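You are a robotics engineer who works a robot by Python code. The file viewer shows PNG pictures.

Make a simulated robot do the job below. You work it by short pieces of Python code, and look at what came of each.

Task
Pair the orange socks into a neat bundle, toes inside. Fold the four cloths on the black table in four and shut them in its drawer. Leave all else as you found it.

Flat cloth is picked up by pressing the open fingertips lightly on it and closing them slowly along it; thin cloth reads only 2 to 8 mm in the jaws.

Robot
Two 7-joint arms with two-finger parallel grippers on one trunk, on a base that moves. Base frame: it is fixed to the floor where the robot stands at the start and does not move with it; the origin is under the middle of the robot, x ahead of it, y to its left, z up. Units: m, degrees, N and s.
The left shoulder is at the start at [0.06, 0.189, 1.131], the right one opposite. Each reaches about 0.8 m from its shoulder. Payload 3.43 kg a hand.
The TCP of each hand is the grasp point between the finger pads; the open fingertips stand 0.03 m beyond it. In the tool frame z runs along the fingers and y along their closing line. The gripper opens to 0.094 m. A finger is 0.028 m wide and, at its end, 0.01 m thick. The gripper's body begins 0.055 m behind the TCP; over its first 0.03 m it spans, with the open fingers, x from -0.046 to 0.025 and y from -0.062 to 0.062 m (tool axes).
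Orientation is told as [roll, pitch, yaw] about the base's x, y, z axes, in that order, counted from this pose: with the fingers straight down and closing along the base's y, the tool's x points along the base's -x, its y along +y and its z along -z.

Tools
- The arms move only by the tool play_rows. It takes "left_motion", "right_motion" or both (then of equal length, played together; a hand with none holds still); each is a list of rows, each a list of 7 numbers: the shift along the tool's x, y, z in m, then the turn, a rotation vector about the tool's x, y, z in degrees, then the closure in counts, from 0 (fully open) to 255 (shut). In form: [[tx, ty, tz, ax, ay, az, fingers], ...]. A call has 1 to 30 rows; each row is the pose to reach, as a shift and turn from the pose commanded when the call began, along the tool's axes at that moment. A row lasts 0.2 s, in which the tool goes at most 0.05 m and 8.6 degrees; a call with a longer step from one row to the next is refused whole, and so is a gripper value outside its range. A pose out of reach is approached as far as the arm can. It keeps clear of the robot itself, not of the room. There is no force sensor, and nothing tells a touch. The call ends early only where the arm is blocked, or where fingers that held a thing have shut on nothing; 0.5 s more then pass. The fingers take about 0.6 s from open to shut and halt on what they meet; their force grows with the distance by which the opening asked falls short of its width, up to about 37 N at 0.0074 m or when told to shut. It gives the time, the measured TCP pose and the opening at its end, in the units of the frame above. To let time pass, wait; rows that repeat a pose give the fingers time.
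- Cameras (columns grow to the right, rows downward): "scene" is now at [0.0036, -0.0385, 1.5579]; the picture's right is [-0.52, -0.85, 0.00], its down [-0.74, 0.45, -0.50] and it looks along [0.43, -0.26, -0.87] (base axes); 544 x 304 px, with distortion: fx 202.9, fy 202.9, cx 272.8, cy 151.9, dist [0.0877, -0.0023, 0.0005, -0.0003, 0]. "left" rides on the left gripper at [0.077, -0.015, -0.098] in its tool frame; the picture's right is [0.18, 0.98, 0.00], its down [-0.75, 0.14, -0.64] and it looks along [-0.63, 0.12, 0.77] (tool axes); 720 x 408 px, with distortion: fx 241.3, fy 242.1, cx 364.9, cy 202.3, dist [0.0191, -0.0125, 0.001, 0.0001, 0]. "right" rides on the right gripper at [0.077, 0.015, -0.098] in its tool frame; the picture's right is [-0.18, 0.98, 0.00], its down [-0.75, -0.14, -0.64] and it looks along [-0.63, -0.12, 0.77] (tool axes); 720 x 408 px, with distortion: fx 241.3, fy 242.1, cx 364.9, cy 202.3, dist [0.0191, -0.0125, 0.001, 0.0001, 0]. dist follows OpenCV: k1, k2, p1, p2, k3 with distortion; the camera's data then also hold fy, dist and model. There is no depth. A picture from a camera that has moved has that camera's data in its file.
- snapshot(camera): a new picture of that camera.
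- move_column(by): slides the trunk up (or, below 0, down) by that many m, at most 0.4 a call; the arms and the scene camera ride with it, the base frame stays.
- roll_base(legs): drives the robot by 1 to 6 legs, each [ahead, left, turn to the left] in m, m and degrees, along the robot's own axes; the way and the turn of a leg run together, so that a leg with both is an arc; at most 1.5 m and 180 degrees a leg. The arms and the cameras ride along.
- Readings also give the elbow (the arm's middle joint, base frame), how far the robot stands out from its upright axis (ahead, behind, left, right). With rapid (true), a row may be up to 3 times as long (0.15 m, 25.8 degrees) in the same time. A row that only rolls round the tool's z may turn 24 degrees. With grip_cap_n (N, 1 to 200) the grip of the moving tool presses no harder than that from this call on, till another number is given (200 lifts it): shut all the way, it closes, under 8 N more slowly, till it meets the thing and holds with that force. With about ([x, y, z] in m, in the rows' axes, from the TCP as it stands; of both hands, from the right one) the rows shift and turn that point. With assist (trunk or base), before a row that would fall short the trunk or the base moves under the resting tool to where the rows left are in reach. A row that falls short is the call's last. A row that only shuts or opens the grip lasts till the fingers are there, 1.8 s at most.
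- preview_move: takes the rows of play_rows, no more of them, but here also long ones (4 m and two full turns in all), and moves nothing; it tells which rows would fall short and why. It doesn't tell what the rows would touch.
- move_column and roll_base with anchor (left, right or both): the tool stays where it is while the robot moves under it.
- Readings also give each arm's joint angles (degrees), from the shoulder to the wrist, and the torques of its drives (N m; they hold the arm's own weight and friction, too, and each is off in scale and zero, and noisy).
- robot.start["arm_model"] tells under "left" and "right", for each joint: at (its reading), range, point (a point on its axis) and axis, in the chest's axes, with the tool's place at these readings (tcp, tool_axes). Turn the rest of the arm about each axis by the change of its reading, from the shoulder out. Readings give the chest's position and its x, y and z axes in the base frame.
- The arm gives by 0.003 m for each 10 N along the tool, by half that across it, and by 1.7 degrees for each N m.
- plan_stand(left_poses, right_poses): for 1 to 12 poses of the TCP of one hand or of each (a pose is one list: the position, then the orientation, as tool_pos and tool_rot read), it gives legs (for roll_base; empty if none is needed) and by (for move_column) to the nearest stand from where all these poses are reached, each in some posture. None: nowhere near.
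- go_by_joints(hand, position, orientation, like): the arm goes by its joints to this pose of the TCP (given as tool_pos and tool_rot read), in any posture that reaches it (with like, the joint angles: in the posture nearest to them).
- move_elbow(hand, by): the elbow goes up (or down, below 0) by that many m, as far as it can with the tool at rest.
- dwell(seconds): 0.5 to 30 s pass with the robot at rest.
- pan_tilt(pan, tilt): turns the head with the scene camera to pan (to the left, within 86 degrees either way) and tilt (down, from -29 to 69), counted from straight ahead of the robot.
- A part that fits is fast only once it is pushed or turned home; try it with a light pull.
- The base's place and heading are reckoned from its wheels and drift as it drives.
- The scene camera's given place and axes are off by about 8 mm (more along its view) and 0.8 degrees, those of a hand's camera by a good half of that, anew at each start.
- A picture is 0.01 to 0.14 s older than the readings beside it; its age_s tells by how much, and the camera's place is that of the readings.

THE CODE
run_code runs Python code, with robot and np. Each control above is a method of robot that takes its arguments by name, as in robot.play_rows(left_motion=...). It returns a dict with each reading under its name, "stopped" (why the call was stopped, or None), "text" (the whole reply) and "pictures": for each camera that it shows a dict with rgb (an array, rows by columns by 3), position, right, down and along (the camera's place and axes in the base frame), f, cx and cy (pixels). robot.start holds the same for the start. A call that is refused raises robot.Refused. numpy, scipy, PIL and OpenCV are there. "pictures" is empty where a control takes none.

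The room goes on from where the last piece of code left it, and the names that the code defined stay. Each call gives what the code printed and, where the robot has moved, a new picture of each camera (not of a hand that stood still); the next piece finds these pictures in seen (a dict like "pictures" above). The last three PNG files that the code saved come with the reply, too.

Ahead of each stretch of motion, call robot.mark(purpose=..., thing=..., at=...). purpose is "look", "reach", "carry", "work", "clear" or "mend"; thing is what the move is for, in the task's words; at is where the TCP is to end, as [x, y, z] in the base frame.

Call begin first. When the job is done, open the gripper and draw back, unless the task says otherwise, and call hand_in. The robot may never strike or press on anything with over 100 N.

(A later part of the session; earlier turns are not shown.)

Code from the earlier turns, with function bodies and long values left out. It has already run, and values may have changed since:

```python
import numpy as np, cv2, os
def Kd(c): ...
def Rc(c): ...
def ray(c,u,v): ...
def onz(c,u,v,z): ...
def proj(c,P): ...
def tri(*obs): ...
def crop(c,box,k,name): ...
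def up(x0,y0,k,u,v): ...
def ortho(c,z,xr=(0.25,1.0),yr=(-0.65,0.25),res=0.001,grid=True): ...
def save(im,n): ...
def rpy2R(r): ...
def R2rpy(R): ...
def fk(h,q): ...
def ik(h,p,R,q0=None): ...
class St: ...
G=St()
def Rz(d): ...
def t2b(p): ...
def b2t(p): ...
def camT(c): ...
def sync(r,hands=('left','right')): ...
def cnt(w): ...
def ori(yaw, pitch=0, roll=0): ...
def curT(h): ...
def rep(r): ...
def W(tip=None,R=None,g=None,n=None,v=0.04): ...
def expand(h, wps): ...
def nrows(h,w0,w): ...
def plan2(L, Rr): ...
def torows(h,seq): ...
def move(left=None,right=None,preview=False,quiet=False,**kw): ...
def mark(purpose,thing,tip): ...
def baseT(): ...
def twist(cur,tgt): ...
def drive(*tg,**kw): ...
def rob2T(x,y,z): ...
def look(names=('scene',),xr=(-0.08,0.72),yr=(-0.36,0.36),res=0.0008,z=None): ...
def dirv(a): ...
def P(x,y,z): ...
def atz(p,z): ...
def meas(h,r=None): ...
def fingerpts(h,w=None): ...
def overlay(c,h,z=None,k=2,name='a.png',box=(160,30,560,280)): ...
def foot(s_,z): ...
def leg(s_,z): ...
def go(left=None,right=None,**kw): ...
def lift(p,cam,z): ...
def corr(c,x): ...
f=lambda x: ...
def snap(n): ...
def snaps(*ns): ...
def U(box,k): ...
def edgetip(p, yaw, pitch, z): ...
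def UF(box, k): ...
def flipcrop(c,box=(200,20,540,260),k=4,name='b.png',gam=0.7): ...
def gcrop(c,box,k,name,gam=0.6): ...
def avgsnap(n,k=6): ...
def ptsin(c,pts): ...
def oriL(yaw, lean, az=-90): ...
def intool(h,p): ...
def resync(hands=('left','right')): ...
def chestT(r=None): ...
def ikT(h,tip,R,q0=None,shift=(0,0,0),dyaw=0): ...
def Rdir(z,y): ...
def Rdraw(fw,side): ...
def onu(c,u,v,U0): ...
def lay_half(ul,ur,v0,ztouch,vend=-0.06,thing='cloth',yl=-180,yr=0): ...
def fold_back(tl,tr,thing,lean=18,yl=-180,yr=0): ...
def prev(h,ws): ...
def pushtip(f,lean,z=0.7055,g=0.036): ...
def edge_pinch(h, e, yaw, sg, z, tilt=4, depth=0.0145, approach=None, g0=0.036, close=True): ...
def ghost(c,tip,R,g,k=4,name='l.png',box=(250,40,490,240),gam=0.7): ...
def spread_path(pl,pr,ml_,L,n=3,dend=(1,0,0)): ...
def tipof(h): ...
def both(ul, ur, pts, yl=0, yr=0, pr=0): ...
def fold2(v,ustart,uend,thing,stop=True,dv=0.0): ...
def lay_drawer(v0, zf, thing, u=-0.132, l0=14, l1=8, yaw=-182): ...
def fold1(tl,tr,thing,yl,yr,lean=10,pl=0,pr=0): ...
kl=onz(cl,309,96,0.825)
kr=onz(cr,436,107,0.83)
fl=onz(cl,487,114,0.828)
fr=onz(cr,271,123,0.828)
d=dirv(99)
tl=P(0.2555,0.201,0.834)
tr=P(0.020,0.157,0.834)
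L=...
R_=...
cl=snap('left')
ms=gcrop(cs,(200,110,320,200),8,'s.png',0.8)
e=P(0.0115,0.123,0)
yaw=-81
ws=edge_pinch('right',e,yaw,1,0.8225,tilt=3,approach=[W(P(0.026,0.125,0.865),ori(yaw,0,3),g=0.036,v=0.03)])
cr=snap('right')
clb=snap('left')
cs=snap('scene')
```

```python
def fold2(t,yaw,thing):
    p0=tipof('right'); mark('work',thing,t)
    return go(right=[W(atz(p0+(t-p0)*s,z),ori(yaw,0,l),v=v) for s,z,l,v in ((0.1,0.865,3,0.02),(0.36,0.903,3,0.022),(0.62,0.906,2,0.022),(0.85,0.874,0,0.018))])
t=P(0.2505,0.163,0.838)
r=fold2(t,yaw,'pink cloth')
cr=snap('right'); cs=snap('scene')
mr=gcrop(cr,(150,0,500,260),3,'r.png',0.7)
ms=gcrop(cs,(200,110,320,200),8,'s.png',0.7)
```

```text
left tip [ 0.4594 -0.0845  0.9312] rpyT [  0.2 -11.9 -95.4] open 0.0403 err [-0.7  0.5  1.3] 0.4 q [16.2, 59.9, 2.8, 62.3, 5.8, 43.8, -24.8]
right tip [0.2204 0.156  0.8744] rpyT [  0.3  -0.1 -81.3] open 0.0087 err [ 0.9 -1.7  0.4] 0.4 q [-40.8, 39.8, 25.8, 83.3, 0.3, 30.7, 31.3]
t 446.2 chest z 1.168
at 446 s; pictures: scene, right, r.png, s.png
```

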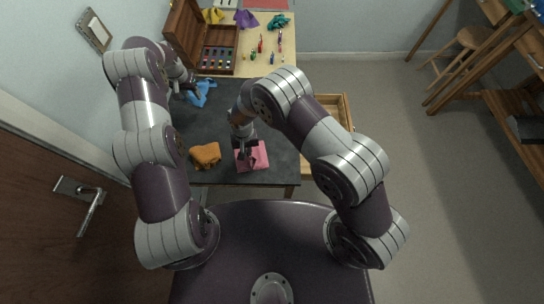

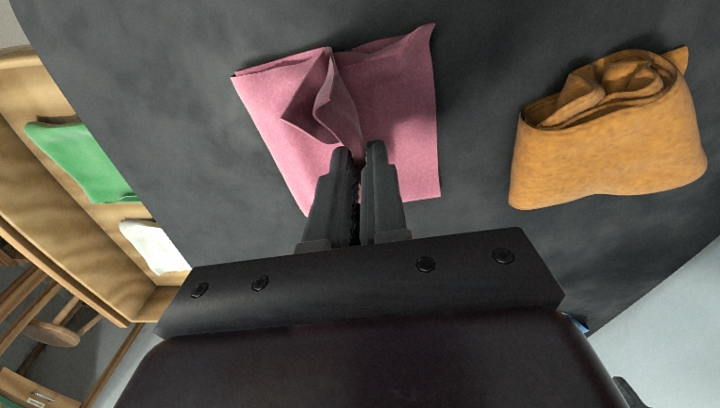

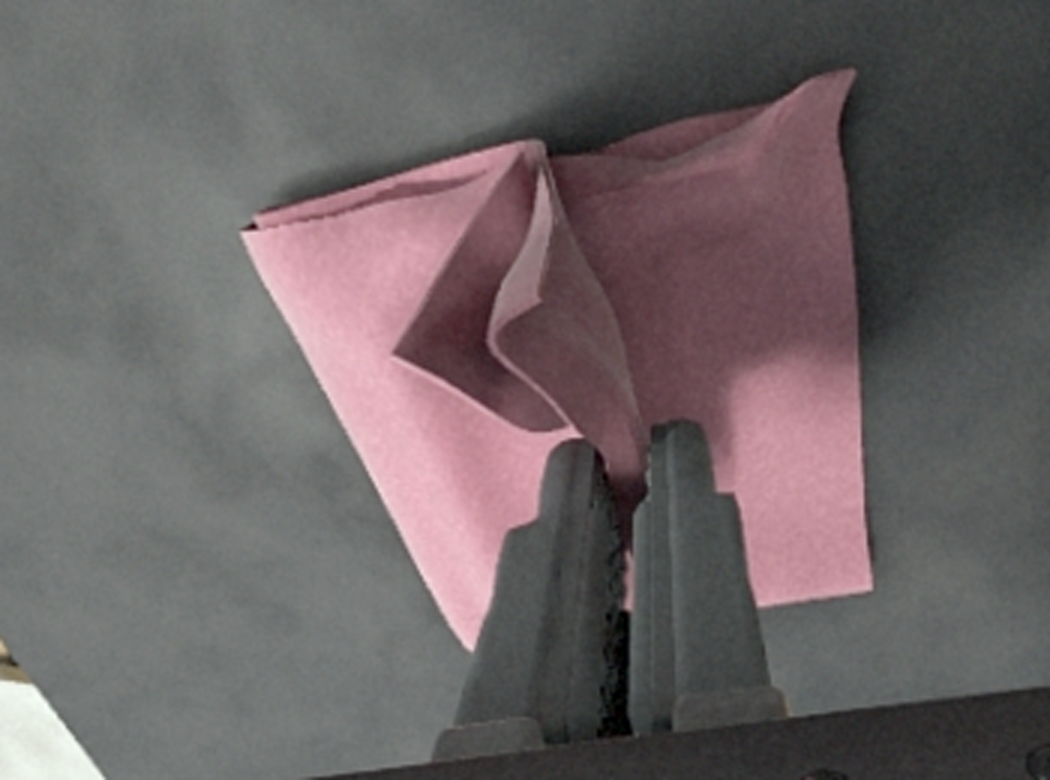

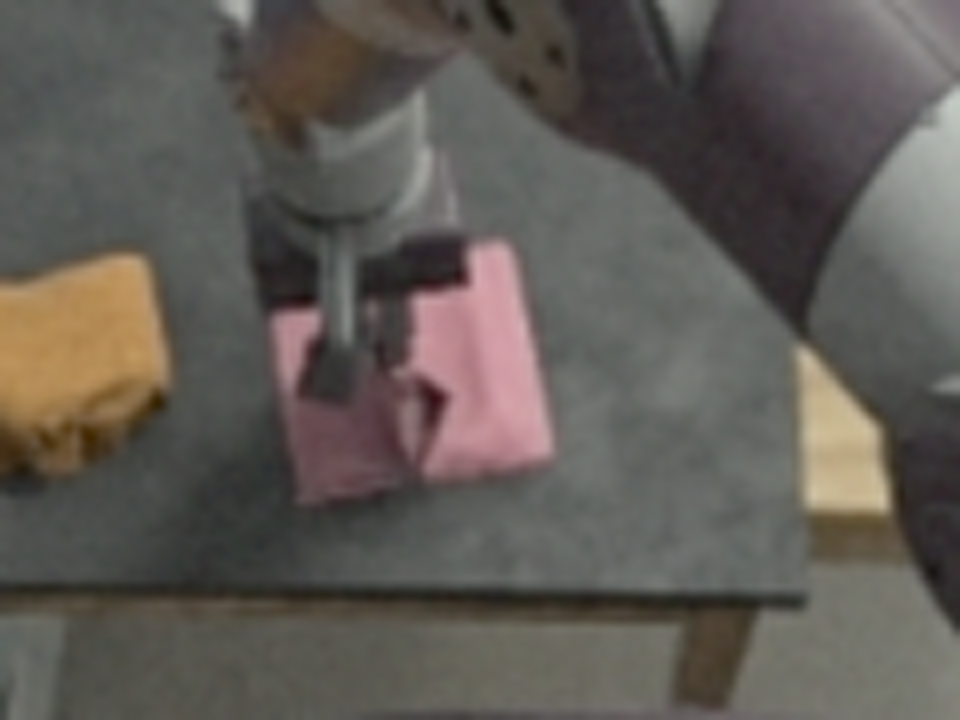

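```python
print(onz(cr,*mr(872,590),0.826),onz(cr,*mr(855,70),0.83),'fold',onz(cr,*mr(243,232),0.832),onz(cr,*mr(472,650),0.832))
d=dirv(yaw+90)
r=go(right=[W(t+P(0,0.001,0),ori(yaw,0,-4),v=0.014)])
mark('reach','pink cloth',P(0.165,0.135,0.87))
r=go(right=[W(t+0.013*d+P(0,0.001,0.002),g=0.03,n=3),W(t+0.024*d+P(0,0,0.04),ori(yaw,0,0),v=0.018),W(P(0.18,0.14,0.89),ori(yaw,0,3),g=0.036,v=0.03)])
cr=snap('right'); cs=snap('scene')
mr=gcrop(cr,(250,0,600,260),3,'r.png',0.8)
save(ortho(cr,0.829,xr=(0.1,0.34),yr=(0.03,0.27),res=0.0003),'s.png')
```

```text
[0.28842455 0.08981962 0.826     ] [0.26205539 0.22129569 0.83      ] fold [0.13500288 0.19772622 0.832     ] [0.16089244 0.07436297 0.832     ]
left tip [ 0.4597 -0.0845  0.9311] rpyT [  0.2 -11.9 -95.4] open 0.0403 err [-0.4  0.4  1.2] 0.4 q [16.2, 60.0, 2.8, 62.3, 5.8, 43.8, -24.8]
right tip [0.2516 0.1614 0.8382] rpyT [ -4.   -0.1 -81.2] open 0.0087 err [ 1.1 -2.5  0.2] 0.2 q [-46.1, 49.5, 23.7, 74.6, -5.8, 34.5, 41.6]
t 448.0 chest z 1.168
left tip [ 0.46   -0.0846  0.931 ] rpyT [  0.1 -11.9 -95.4] open 0.0403 err [0.  0.3 1.1] 0.4 q [16.2, 60.0, 2.8, 62.2, 5.9, 43.8, -24.8]
right tip [0.1808 0.1385 0.8908] rpyT [  3.   -0.1 -81.2] open 0.0367 err [ 0.8 -1.4  0.8] 0.2 q [-33.7, 34.7, 27.5, 87.2, 5.6, 29.2, 19.4]
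t 450.7 chest z 1.168
at 451 s; pictures: scene, right, r.png, s.png
```

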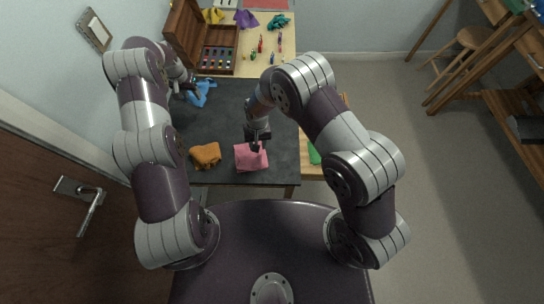

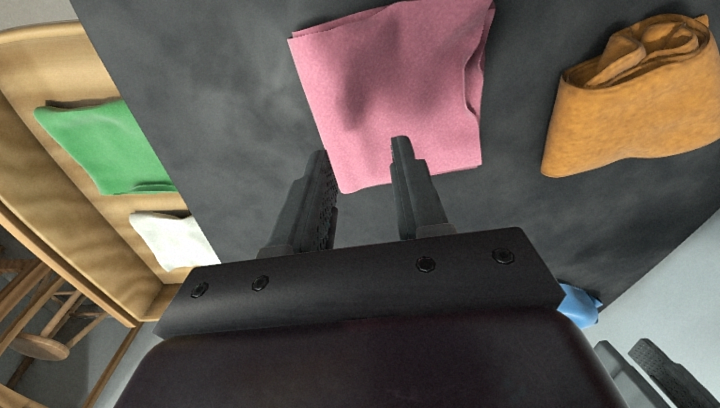

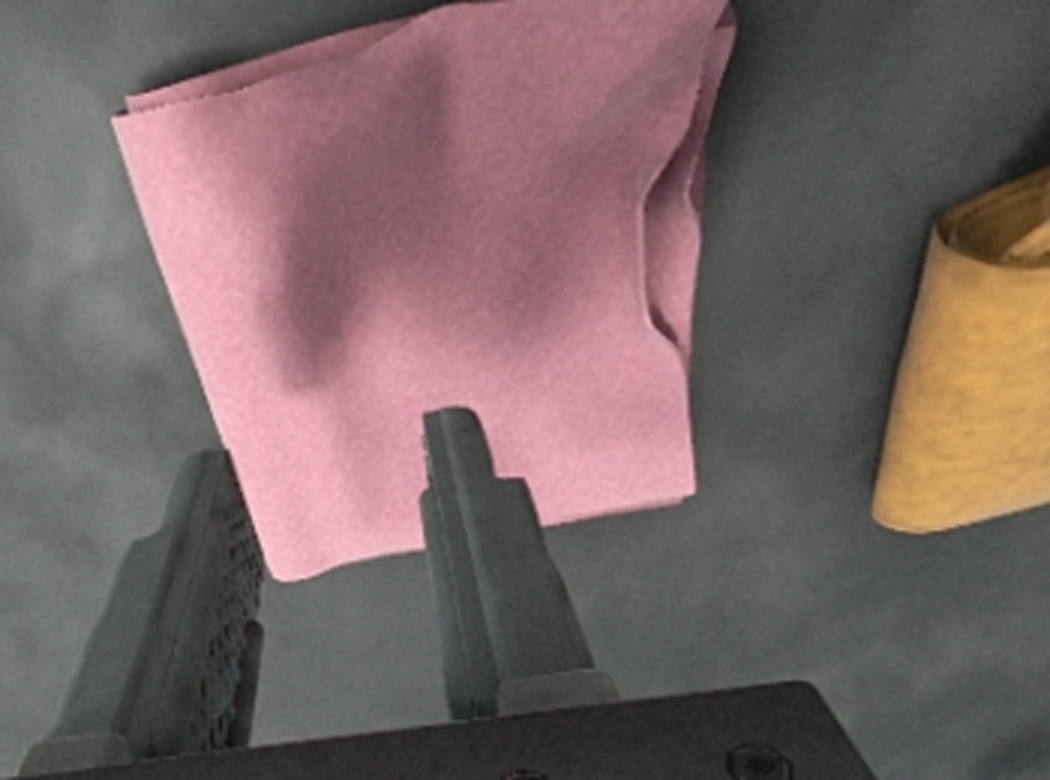

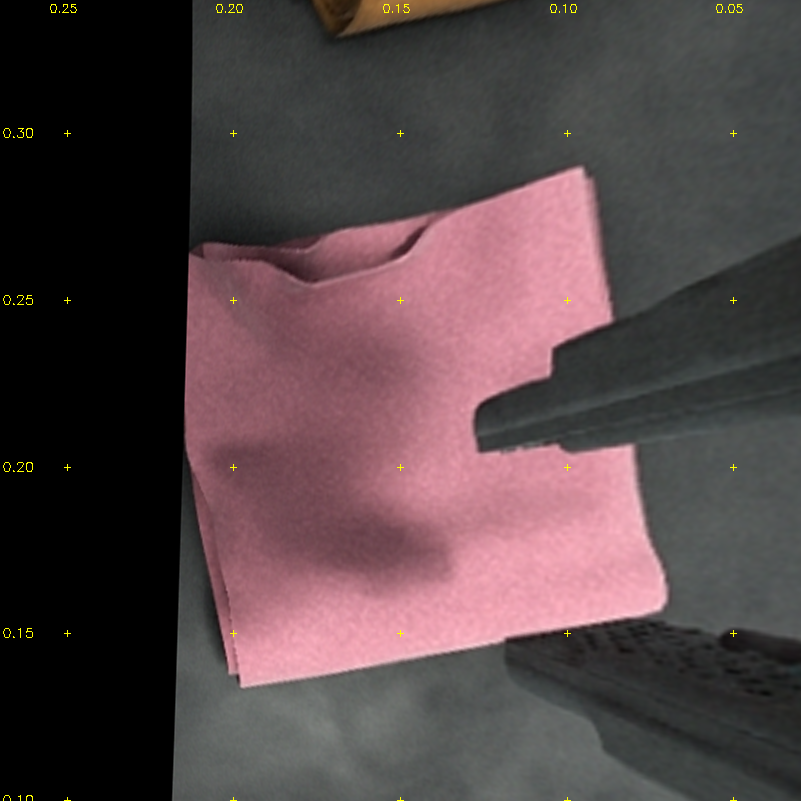

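```python
e=P(0.1448,0.136,0); yaw=-80
ws=edge_pinch('right',e,yaw,1,0.8235,tilt=5,approach=[W(P(0.159,0.138,0.852),ori(yaw,0,5),g=0.036,v=0.02)])
r=go(right=ws)
cr=snap('right'); gcrop(cr,(250,0,600,260),3,'r0.png',0.7)
if G.last['right_opening']>0.002:
    mark('carry','pink cloth',P(-0.133,-0.165,0.885))
    r=go(right=[W(P(0.188,0.143,0.88),ori(-84,0,2),v=0.02),W(P(0.19,0.125,0.96),ori(-98,0,0),v=0.028),W(P(0.13,0.06,0.99),oriL(-125,6,-90),v=0.035),W(P(-0.03,-0.06,0.985),oriL(-165,20,-90),v=0.04),W(P(-0.125,-0.15,0.94),ori(-182,0,30),v=0.035),W(P(-0.132,-0.168,0.885),ori(-182,0,32),v=0.025)])
    cr=snap('right'); cs=snap('scene')
    mr=gcrop(cr,(160,0,440,230),4,'r.png',0.7)
    m=gcrop(cs,(295,80,355,150),14,'s.png',0.8)
```

```text
left tip [ 0.4596 -0.0846  0.9311] rpyT [  0.2 -11.9 -95.4] open 0.0403 err [-0.5  0.3  1.2] 0.4 q [16.2, 60.0, 2.8, 62.2, 5.9, 43.9, -24.8]
right tip [0.1763 0.1395 0.8254] rpyT [  4.8  -0.2 -80.5] open 0.0081 err [ 0.5 -1.8  1.9] 0.6 q [-32.4, 42.8, 31.0, 82.9, 12.0, 21.5, 11.2]
t 453.3 chest z 1.168
left tip [ 0.459  -0.0852  0.9312] rpyT [  0.2 -11.9 -95.4] open 0.0403 err [-1.1 -0.3  1.3] 0.4 q [16.3, 59.9, 2.8, 62.4, 5.9, 43.7, -24.9]
right tip [-0.1338 -0.1683  0.886 ] rpyT [ 32.1   0.  177.7] open 0.0031 err [-1.7 -0.3  1. ] 0.3 q [6.9, 62.8, 16.1, 51.7, 9.1, 17.4, 76.9]
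t 458.4 chest z 1.1682
at 459 s; pictures: scene, right, r0.png, r.png, s.png
```

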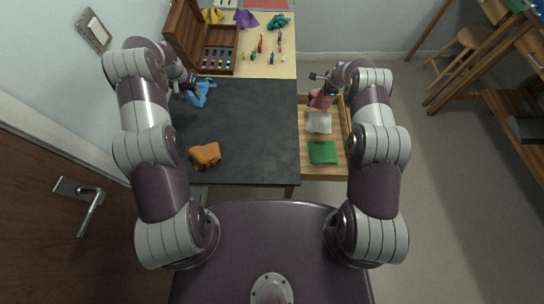

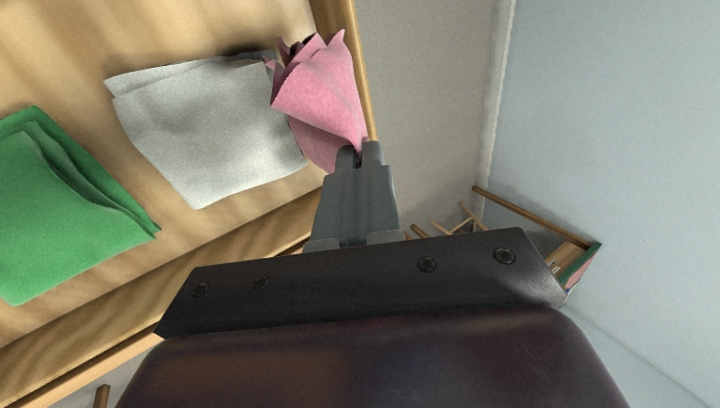

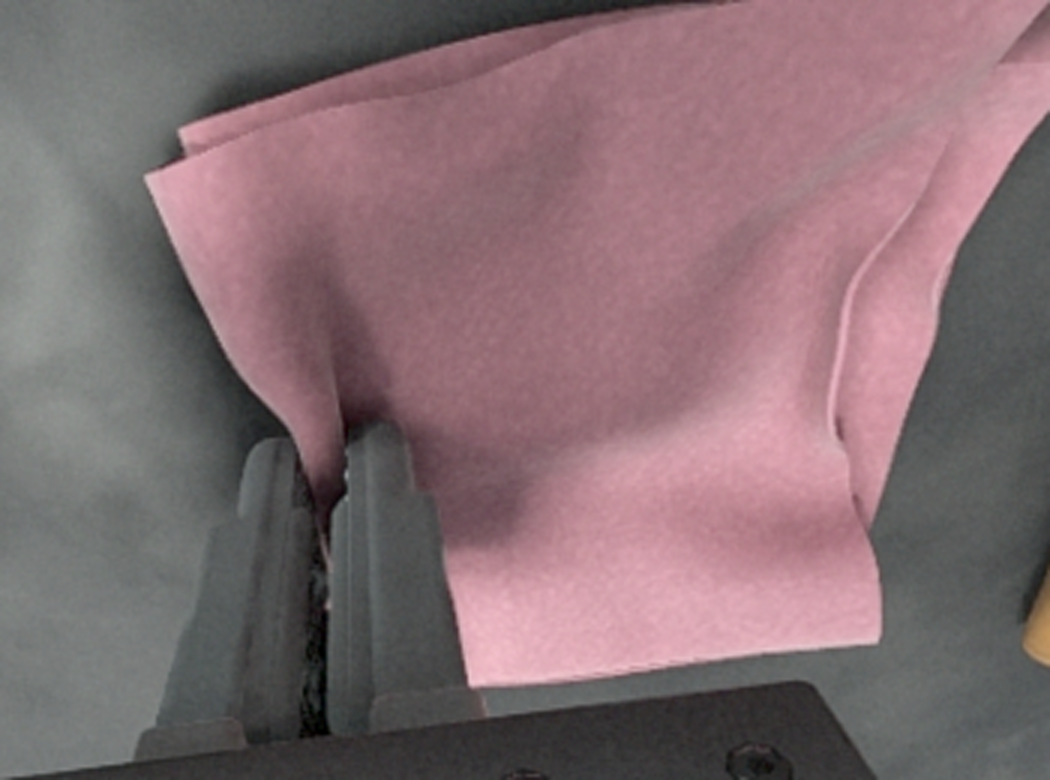

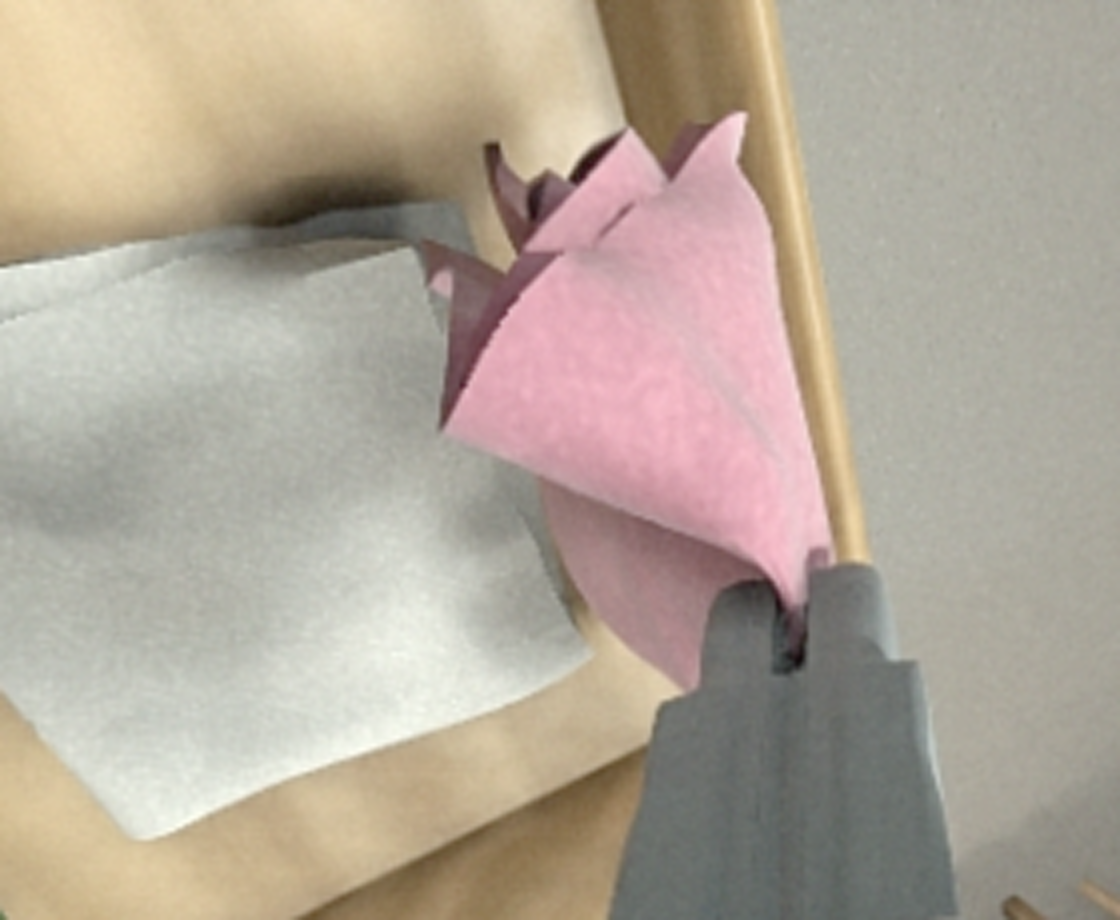

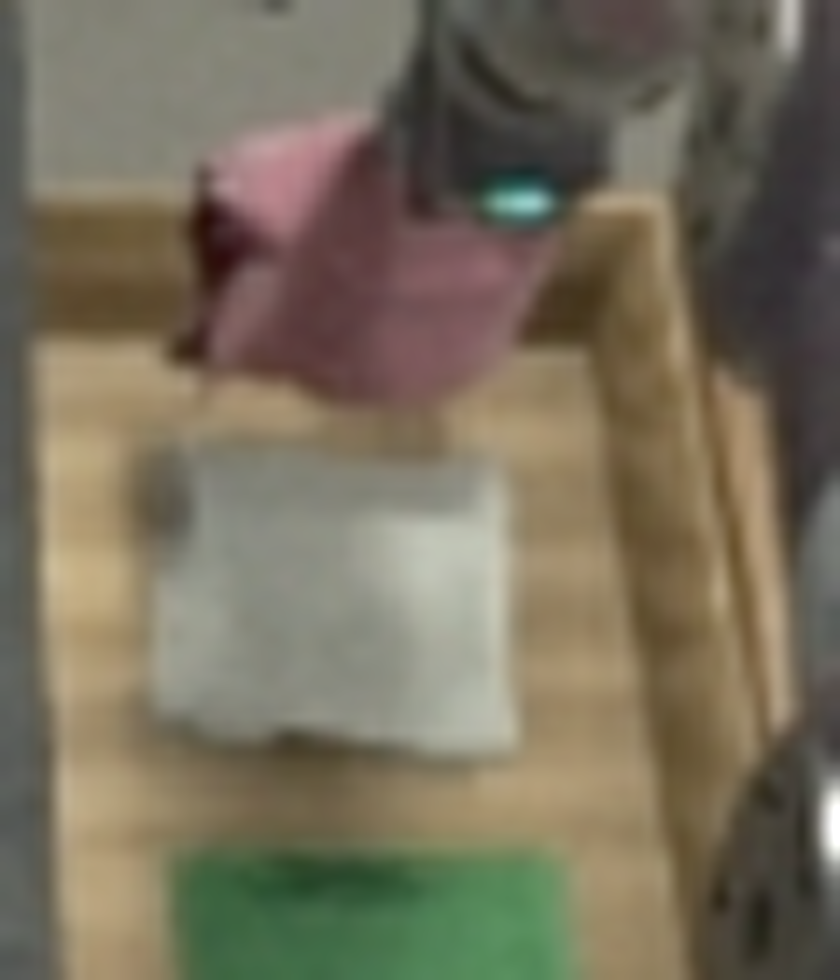

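```python
r=lay_drawer(-0.172,0.716,'pink cloth',l0=27,l1=16)
cr=snap('right'); cs=snap('scene')
mr=gcrop(cr,(240,0,580,250),3.5,'r.png',0.8)
m=gcrop(cs,(295,90,360,170),12,'s.png',0.8)
```

```text
left tip [ 0.4591 -0.0851  0.9313] rpyT [  0.2 -11.9 -95.4] open 0.0403 err [-0.9 -0.2  1.4] 0.4 q [16.3, 59.9, 2.8, 62.3, 5.9, 43.8, -24.9]
right tip [-0.1328 -0.0378  0.7347] rpyT [ 16.3   0.  177.7] open 0.0031 err [-0.7 -0.7  0.7] 0.4 q [8.2, 67.9, 25.4, 58.6, 9.4, 11.8, 74.6]
t 462.2 chest z 1.1682
at 462 s; pictures: scene, right, r.png, s.png
```

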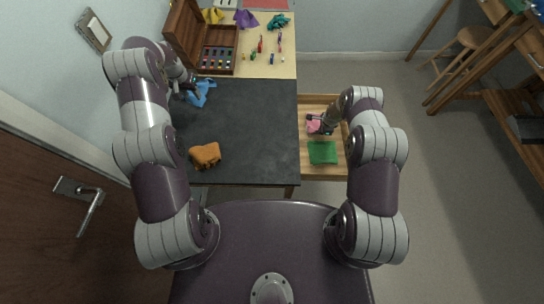

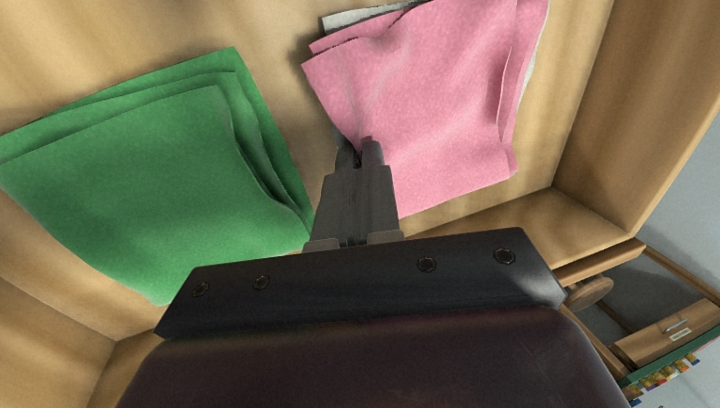

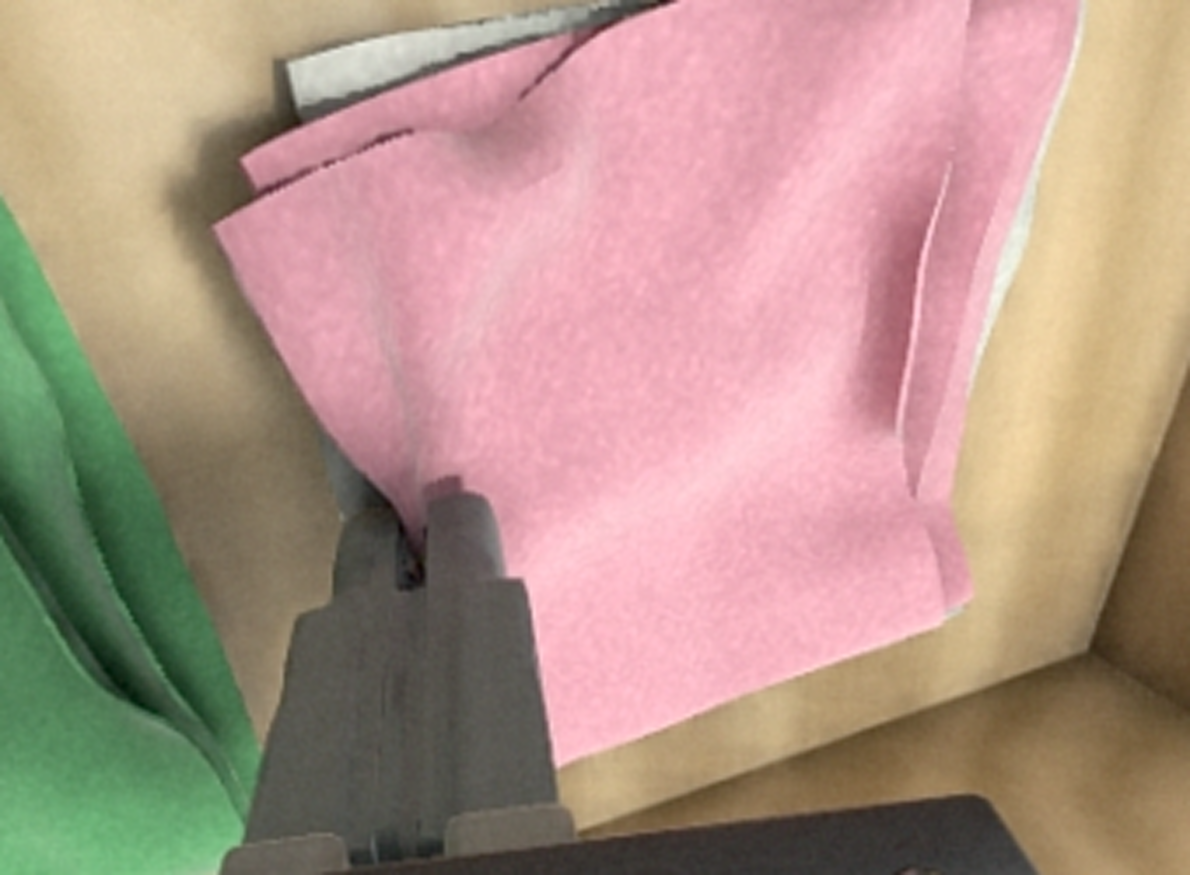

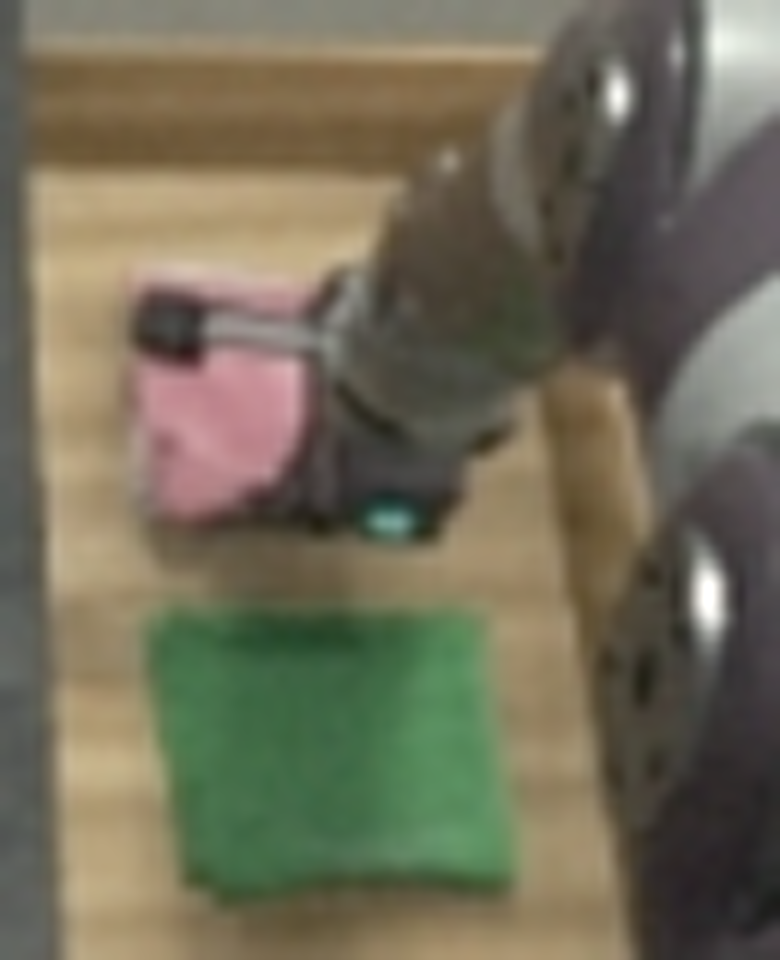

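```python
mark('clear','pink cloth',P(-0.05,-0.03,0.92))
r=go(right=[W(P(-0.132,-0.026,0.736),ori(-182,0,14),g=0.026,n=3),W(P(-0.131,-0.015,0.775),ori(-182,0,12),v=0.02),W(P(-0.11,-0.02,0.87),ori(-170,0,10),g=0.05,v=0.04),W(P(-0.05,-0.03,0.925),oriL(-145,10,-90),v=0.04)])
cr=snap('right'); cs=snap('scene')
mr=gcrop(cr,(220,0,520,250),3.5,'r0.png',0.8)
m=gcrop(cs,(295,100,360,180),12,'s.png',0.8)
mark('reach','blue cloth',P(0.14,-0.03,0.95))
r=go(right=[W(P(0.12,-0.02,0.95),ori(-60,25),v=0.04)])
crb=snap('right')
print(proj(crb,np.array([P(0.46,-0.15,0.83)])))
```

```text
left tip [ 0.4592 -0.0853  0.9312] rpyT [  0.2 -11.9 -95.4] open 0.0403 err [-0.9 -0.3  1.3] 0.4 q [16.3, 60.0, 2.8, 62.2, 5.9, 43.9, -24.9]
right tip [-0.0509 -0.0303  0.9265] rpyT [   8.2   -5.8 -145.6] open 0.0501 err [-0.8 -0.3  1.5] 0.2 q [-1.7, 41.0, 21.4, 73.9, -0.5, 33.5, 56.7]
t 465.4 chest z 1.1682
left tip [ 0.4599 -0.085   0.931 ] rpyT [  0.2 -11.9 -95.4] open 0.0403 err [-0.2 -0.   1.1] 0.4 q [16.3, 60.0, 2.7, 62.2, 5.9, 43.9, -24.9]
right tip [ 0.1194 -0.0213  0.9511] rpyT [ -0.3 -25.2 -60.2] open 0.0501 err [-0.4 -1.1  1. ] 0.5 q [-17.8, 30.4, 31.4, 78.1, 18.4, 16.0, -29.1]
t 468.1 chest z 1.1679
[[518.13365804 174.12050344]]
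at 468 s; pictures: scene, right, r0.png, s.png
```

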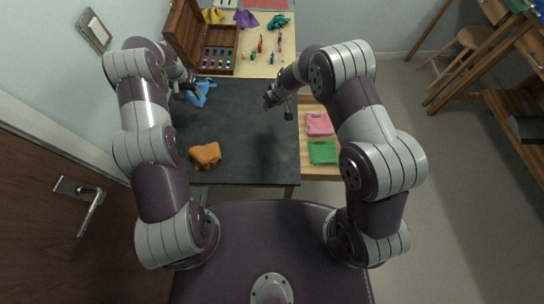

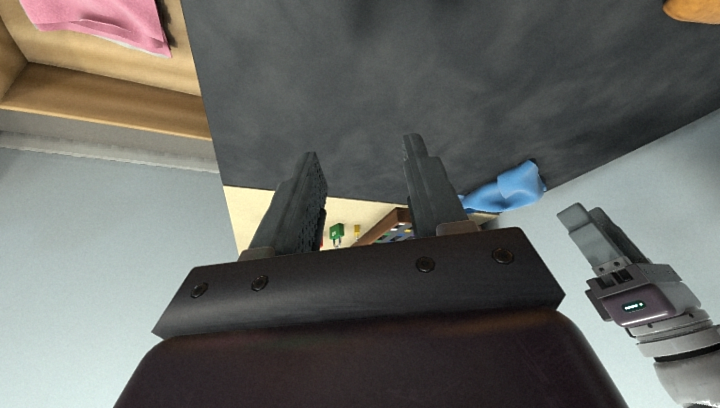

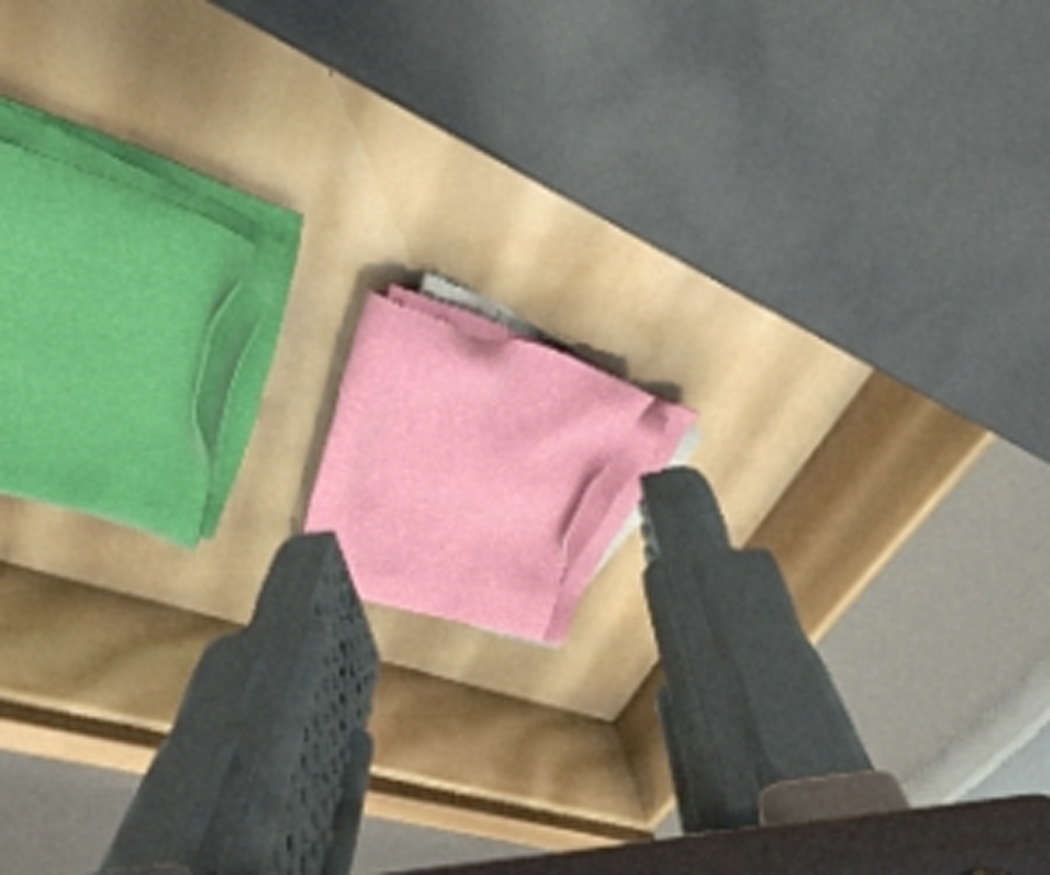

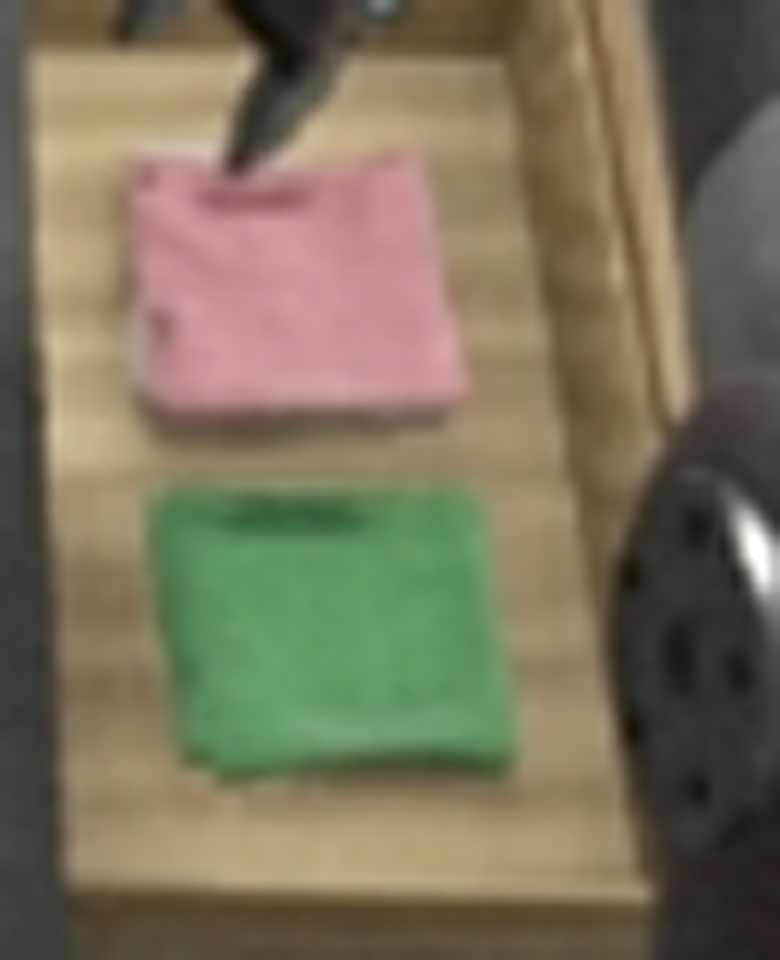

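```python
clb=snap('left')
mlb=gcrop(clb,(315,95,480,235),6,'l.png',0.8)
mrb=flipcrop(crb,(455,145,560,225),10,'r.png',0.8)
msb=gcrop(snap('scene'),(175,70,225,115),18,'s.png',0.8)
```

```text
at 468 s; pictures: l.png, r.png, s.png
```

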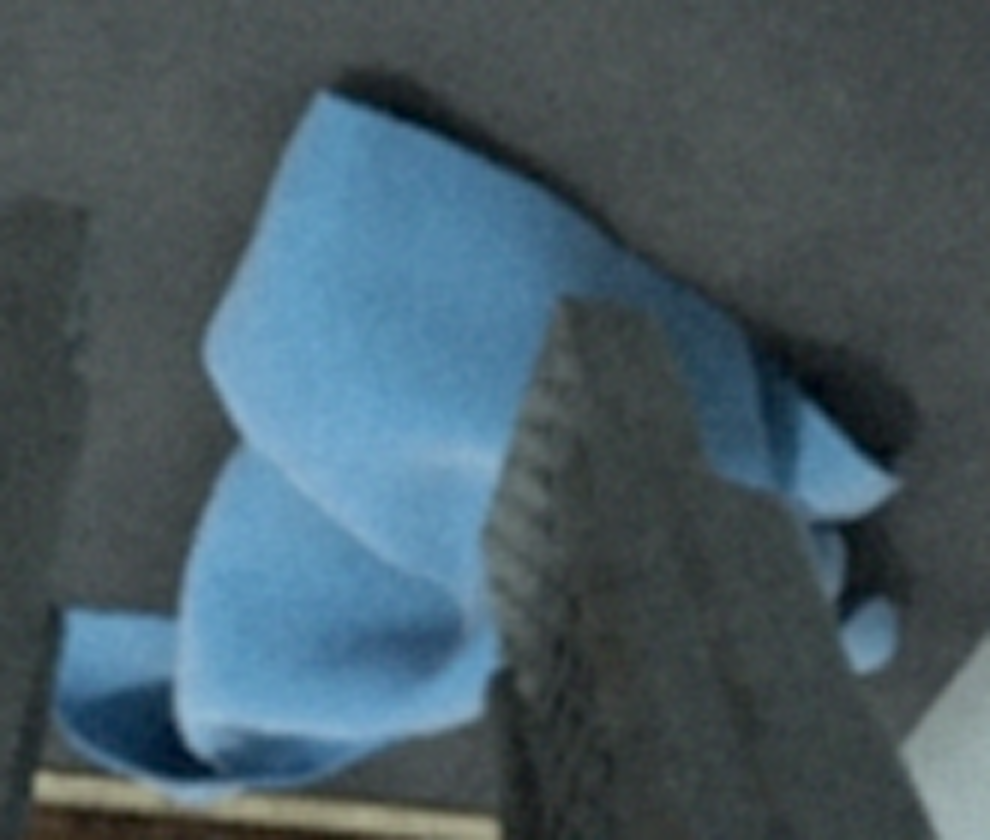

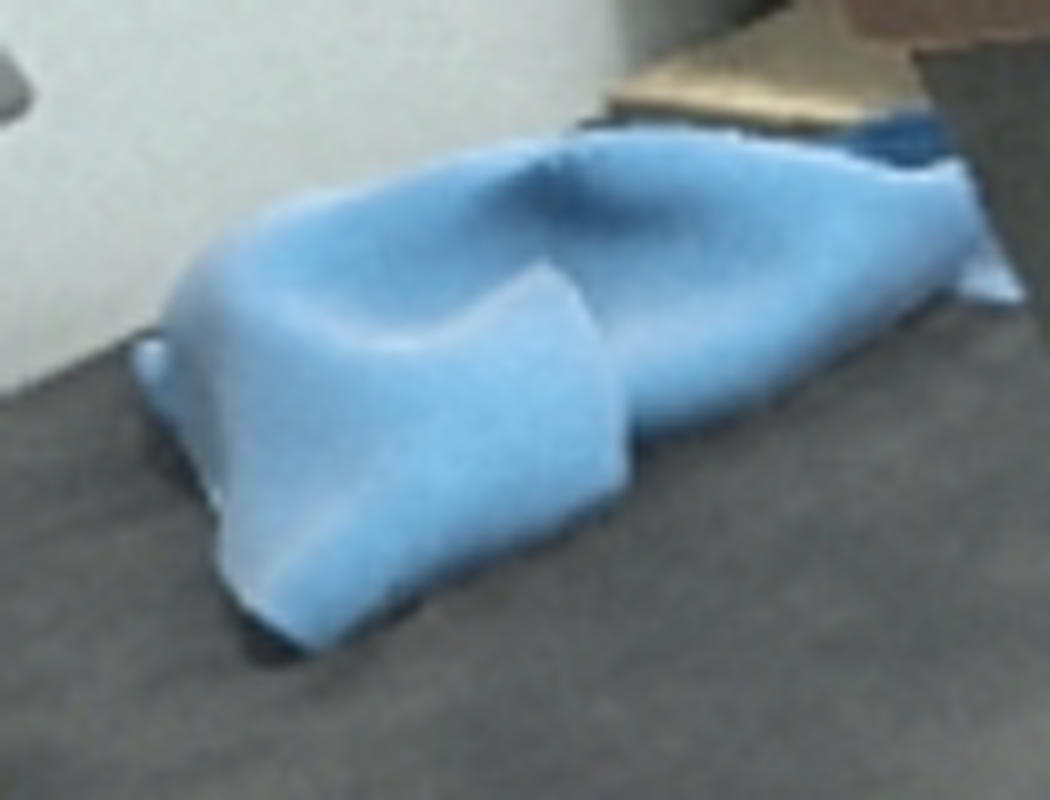

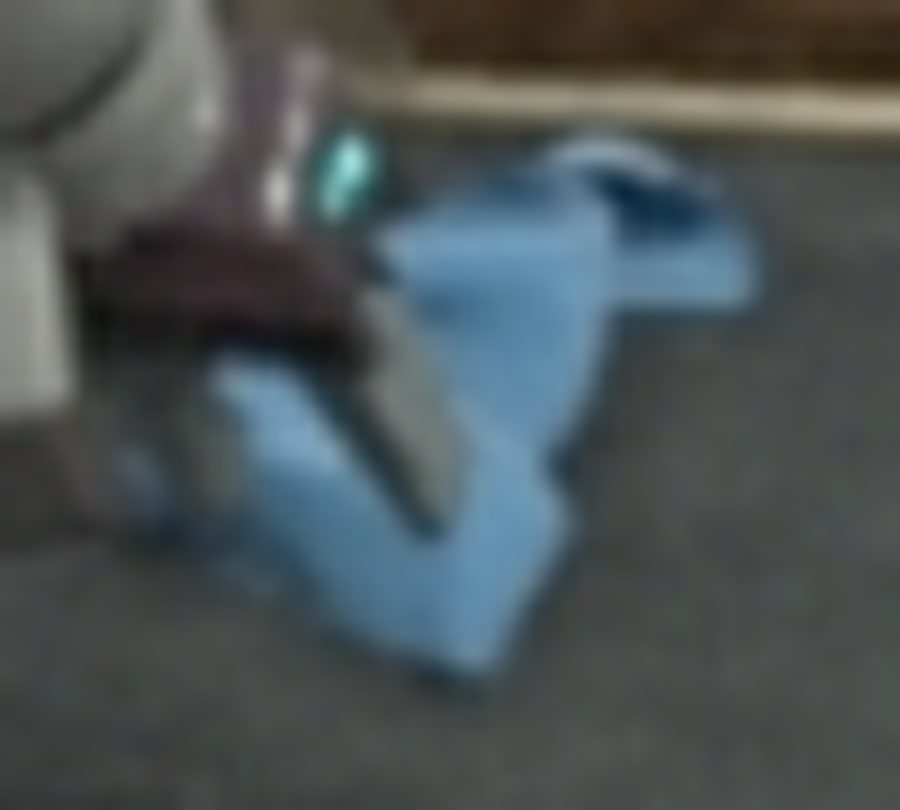

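```python
pts={}
for n,a,b in (('P1',(325,92),(315,650)),('P2',(205,350),(628,482)),('P3',(262,462),(545,265)),('Q',(440,135),(222,565)),('W',(900,485),(140,345))):
    q,e=tri((clb,*mlb(*a)),(crb,*mrb(*b))); pts[n]=q; print(n,q.round(4),e)
def ang(a,b,c): 
    u=a-b; v=c-b; return np.degrees(np.arccos(u@v/np.linalg.norm(u)/np.linalg.norm(v)))
print(ang(pts['Q'],pts['P1'],pts['P2']),ang(pts['P1'],pts['P2'],pts['P3']))
o,d=ray(crb,*mrb(545,265))
for s in np.arange(0.42,0.52,0.015): q=o+s*d; print(q.round(3),((proj(clb,q[None])[0]-[315,95]+0.5)*6).round())
print(onz(clb,*mlb(65,612),0.823))
```

```text
P1 [ 0.4618 -0.1245  0.814 ] [0.0023, 0.0023]
P2 [ 0.4438 -0.177   0.8198] [0.0006, 0.0006]
P3 [ 0.4556 -0.1795  0.8556] [0.0067, 0.0067]
Q [ 0.4812 -0.1253  0.8256] [0.0042, 0.0042]
W [ 0.5905 -0.1913  0.8243] [0.0, 0.0]
100.83862532382976 93.25729623572232
[ 0.39  -0.138  0.89 ] [-192.  425.]
[ 0.401 -0.146  0.884] [-99. 448.]
[ 0.413 -0.154  0.879] [-13. 469.]
[ 0.424 -0.162  0.874] [ 65. 488.]
[ 0.435 -0.171  0.869] [136. 506.]
[ 0.447 -0.179  0.864] [202. 522.]
[ 0.458 -0.187  0.858] [263. 537.]
[ 0.41331687 -0.2583271   0.823     ]
at 468 s; pictures: none, as the robot has not moved
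```

```python
K=onz(clb,*mlb(325,92),0.824); K2=onz(clb,*mlb(205,350),0.824); print(K,K2)
yaw=float(np.degrees(np.arctan2(*(K2-K)[1::-1]))); print(yaw); al=dirv(yaw); inw=dirv(yaw+90)
for pitch in (8,12,16,20):
    R=ori(yaw,pitch,4); t=edgetip(K+0.002*al+0.012*inw,yaw,pitch,0.8245)
    print(pitch,t,prev('left',[W(t-0.03*R[:,2],R,g=0.032),W(t),W(t+0.016*inw)])[:120])
```

```text
[ 0.46190633 -0.1158565   0.824     ] [ 0.44411473 -0.17259627  0.824     ]
-107.40958555136918
8 [ 0.46920275 -0.13269414  0.82617008] left hand would fall short: row 3, 4, 5 (row 3: joint 6 at its end (1 is at the shoulder); short by 0.017 m and 3.0 degr
12 [ 0.46924626 -0.13255536  0.82699494] left hand would fall short: row 5 (row 5: joint 6 at its end (1 is at the shoulder); short by 0.014 m and 0.0 degrees; n
16 [ 0.46930689 -0.13236201  0.82780765] every row is in reach
20 [ 0.46938433 -0.13211503  0.82860424] every row is in reach
at 468 s; pictures: scene
```

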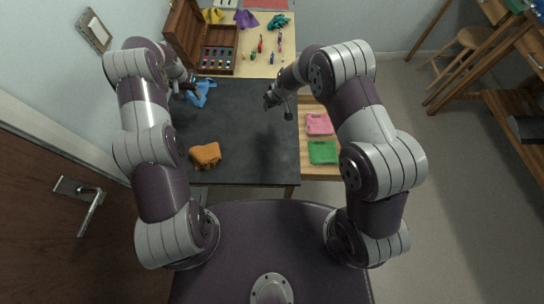

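```python
pitch=17; R=ori(yaw,pitch,4); t=edgetip(K+0.002*al+0.012*inw,yaw,pitch,0.8245)
mark('reach','blue cloth',t)
r=go(left=[W(t-0.032*R[:,2],R,g=0.032,v=0.025)])
cl2=snap('left')
ghost(cl2,t,R,0.032,k=5,box=(270,50,470,230),gam=0.8)
m5=U((270,50,470,230),5)
```

```text
left tip [ 0.4703 -0.1229  0.8594] rpyT [   4.   -17.1 -107.5] open 0.0314 err [ 0.3 -0.1  0.8] 0.1 q [17.0, 74.1, 2.1, 49.6, 9.9, 37.9, -40.3]
right tip [ 0.1196 -0.0211  0.9512] rpyT [ -0.2 -25.2 -60.4] open 0.0501 err [-0.3 -0.9  1.1] 0.6 q [-17.8, 30.3, 31.4, 78.1, 18.5, 16.0, -29.0]
t 469.5 chest z 1.1679
at 470 s; pictures: scene, left, l.png
```

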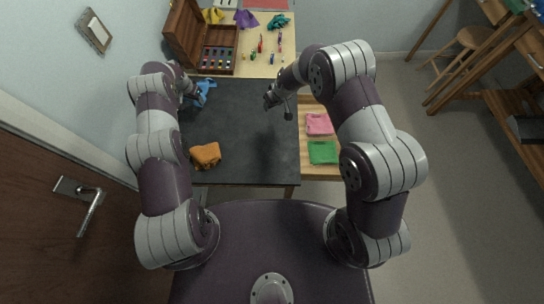

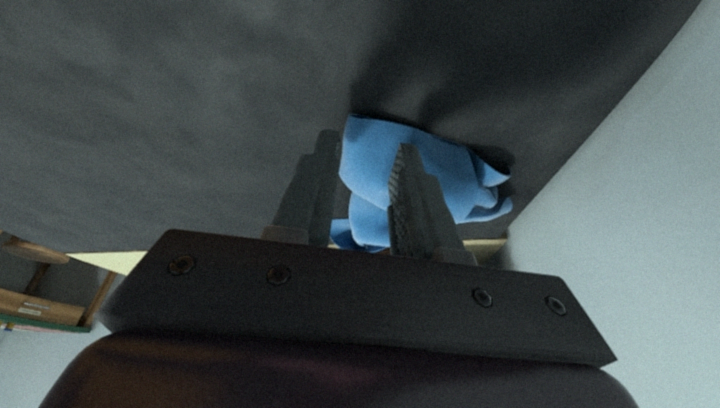

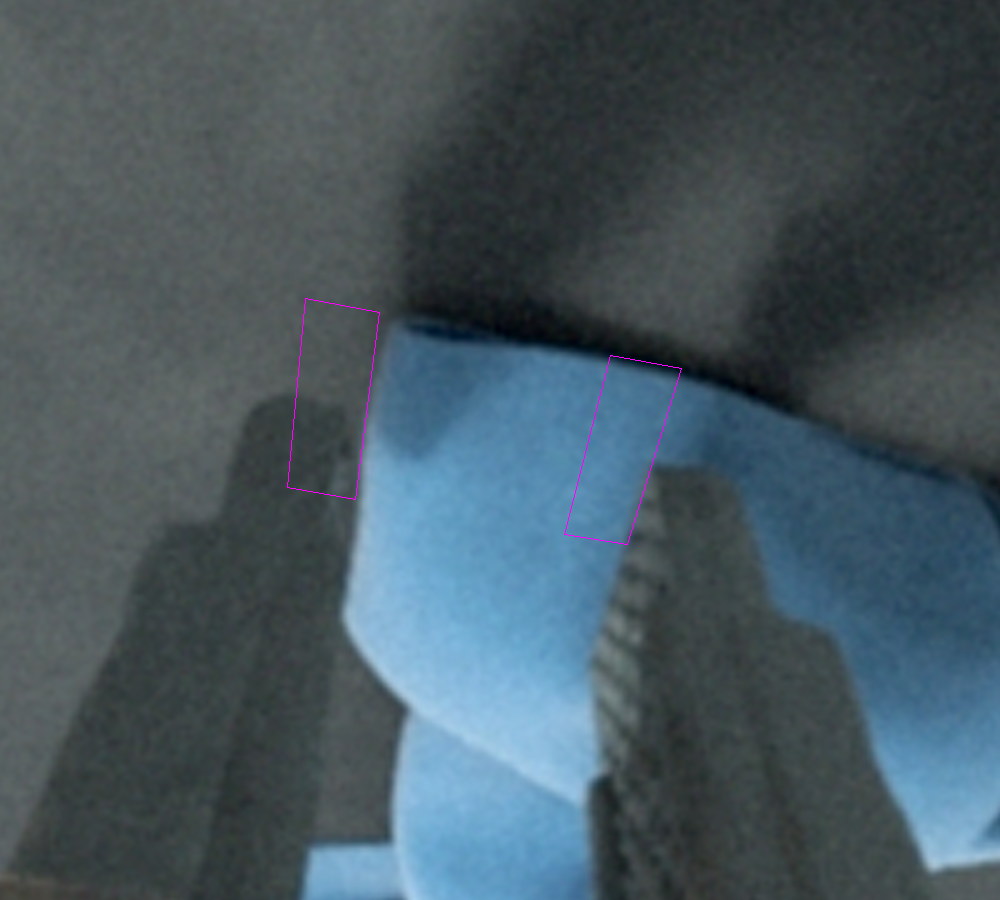

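```python
K=P(0.4125,-0.2555,0.824); print(onz(cl2,*m5(308,850),0.824), tri((cl2,*m5(308,850)),(clb,*mlb(65,612))))
yaw=-90; al=dirv(yaw); inw=dirv(yaw+90)
for pitch in (34,38,42,46):
    R=ori(yaw,pitch,3); t=edgetip(K+0.003*al+0.009*inw,yaw,pitch,0.825)
    print(pitch,t.round(4),prev('left',[W(P(0.44,-0.17,0.90),ori(-98,28),g=0.028),W(t-0.03*R[:,2]+P(0,0,0.01),R),W(t),W(t+0.013*inw)])[:160])
```

```text
[ 0.41517378 -0.25965913  0.824     ] (array([ 0.41446844, -0.25795981,  0.82418597]), [0.0012, 0.0012])
34 [ 0.4215 -0.2684  0.8317] left hand would fall short: row 4, 5, 6, 7 (row 4: the arm is stretched; short by 0.004 m and 0.0 degrees; no clear posture reaches the last pose from here; it 
38 [ 0.4215 -0.268   0.8324] left hand would fall short: row 5, 6, 7 (row 5: the arm is stretched; short by 0.017 m and 3.0 degrees; no clear posture reaches the last pose from here; it doe
42 [ 0.4215 -0.2674  0.833 ] left hand would fall short: row 6, 7 (row 6: the arm is stretched; short by 0.035 m and 0.0 degrees; no clear posture reaches the last pose from here; it does w
46 [ 0.4215 -0.2668  0.8336] left hand would fall short: row 6, 7 (row 6: the arm is stretched; short by 0.02 m and 0.0 degrees; the last pose is in reach with the trunk moved by -0.1 m; wi
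at 470 s; pictures: scene
```

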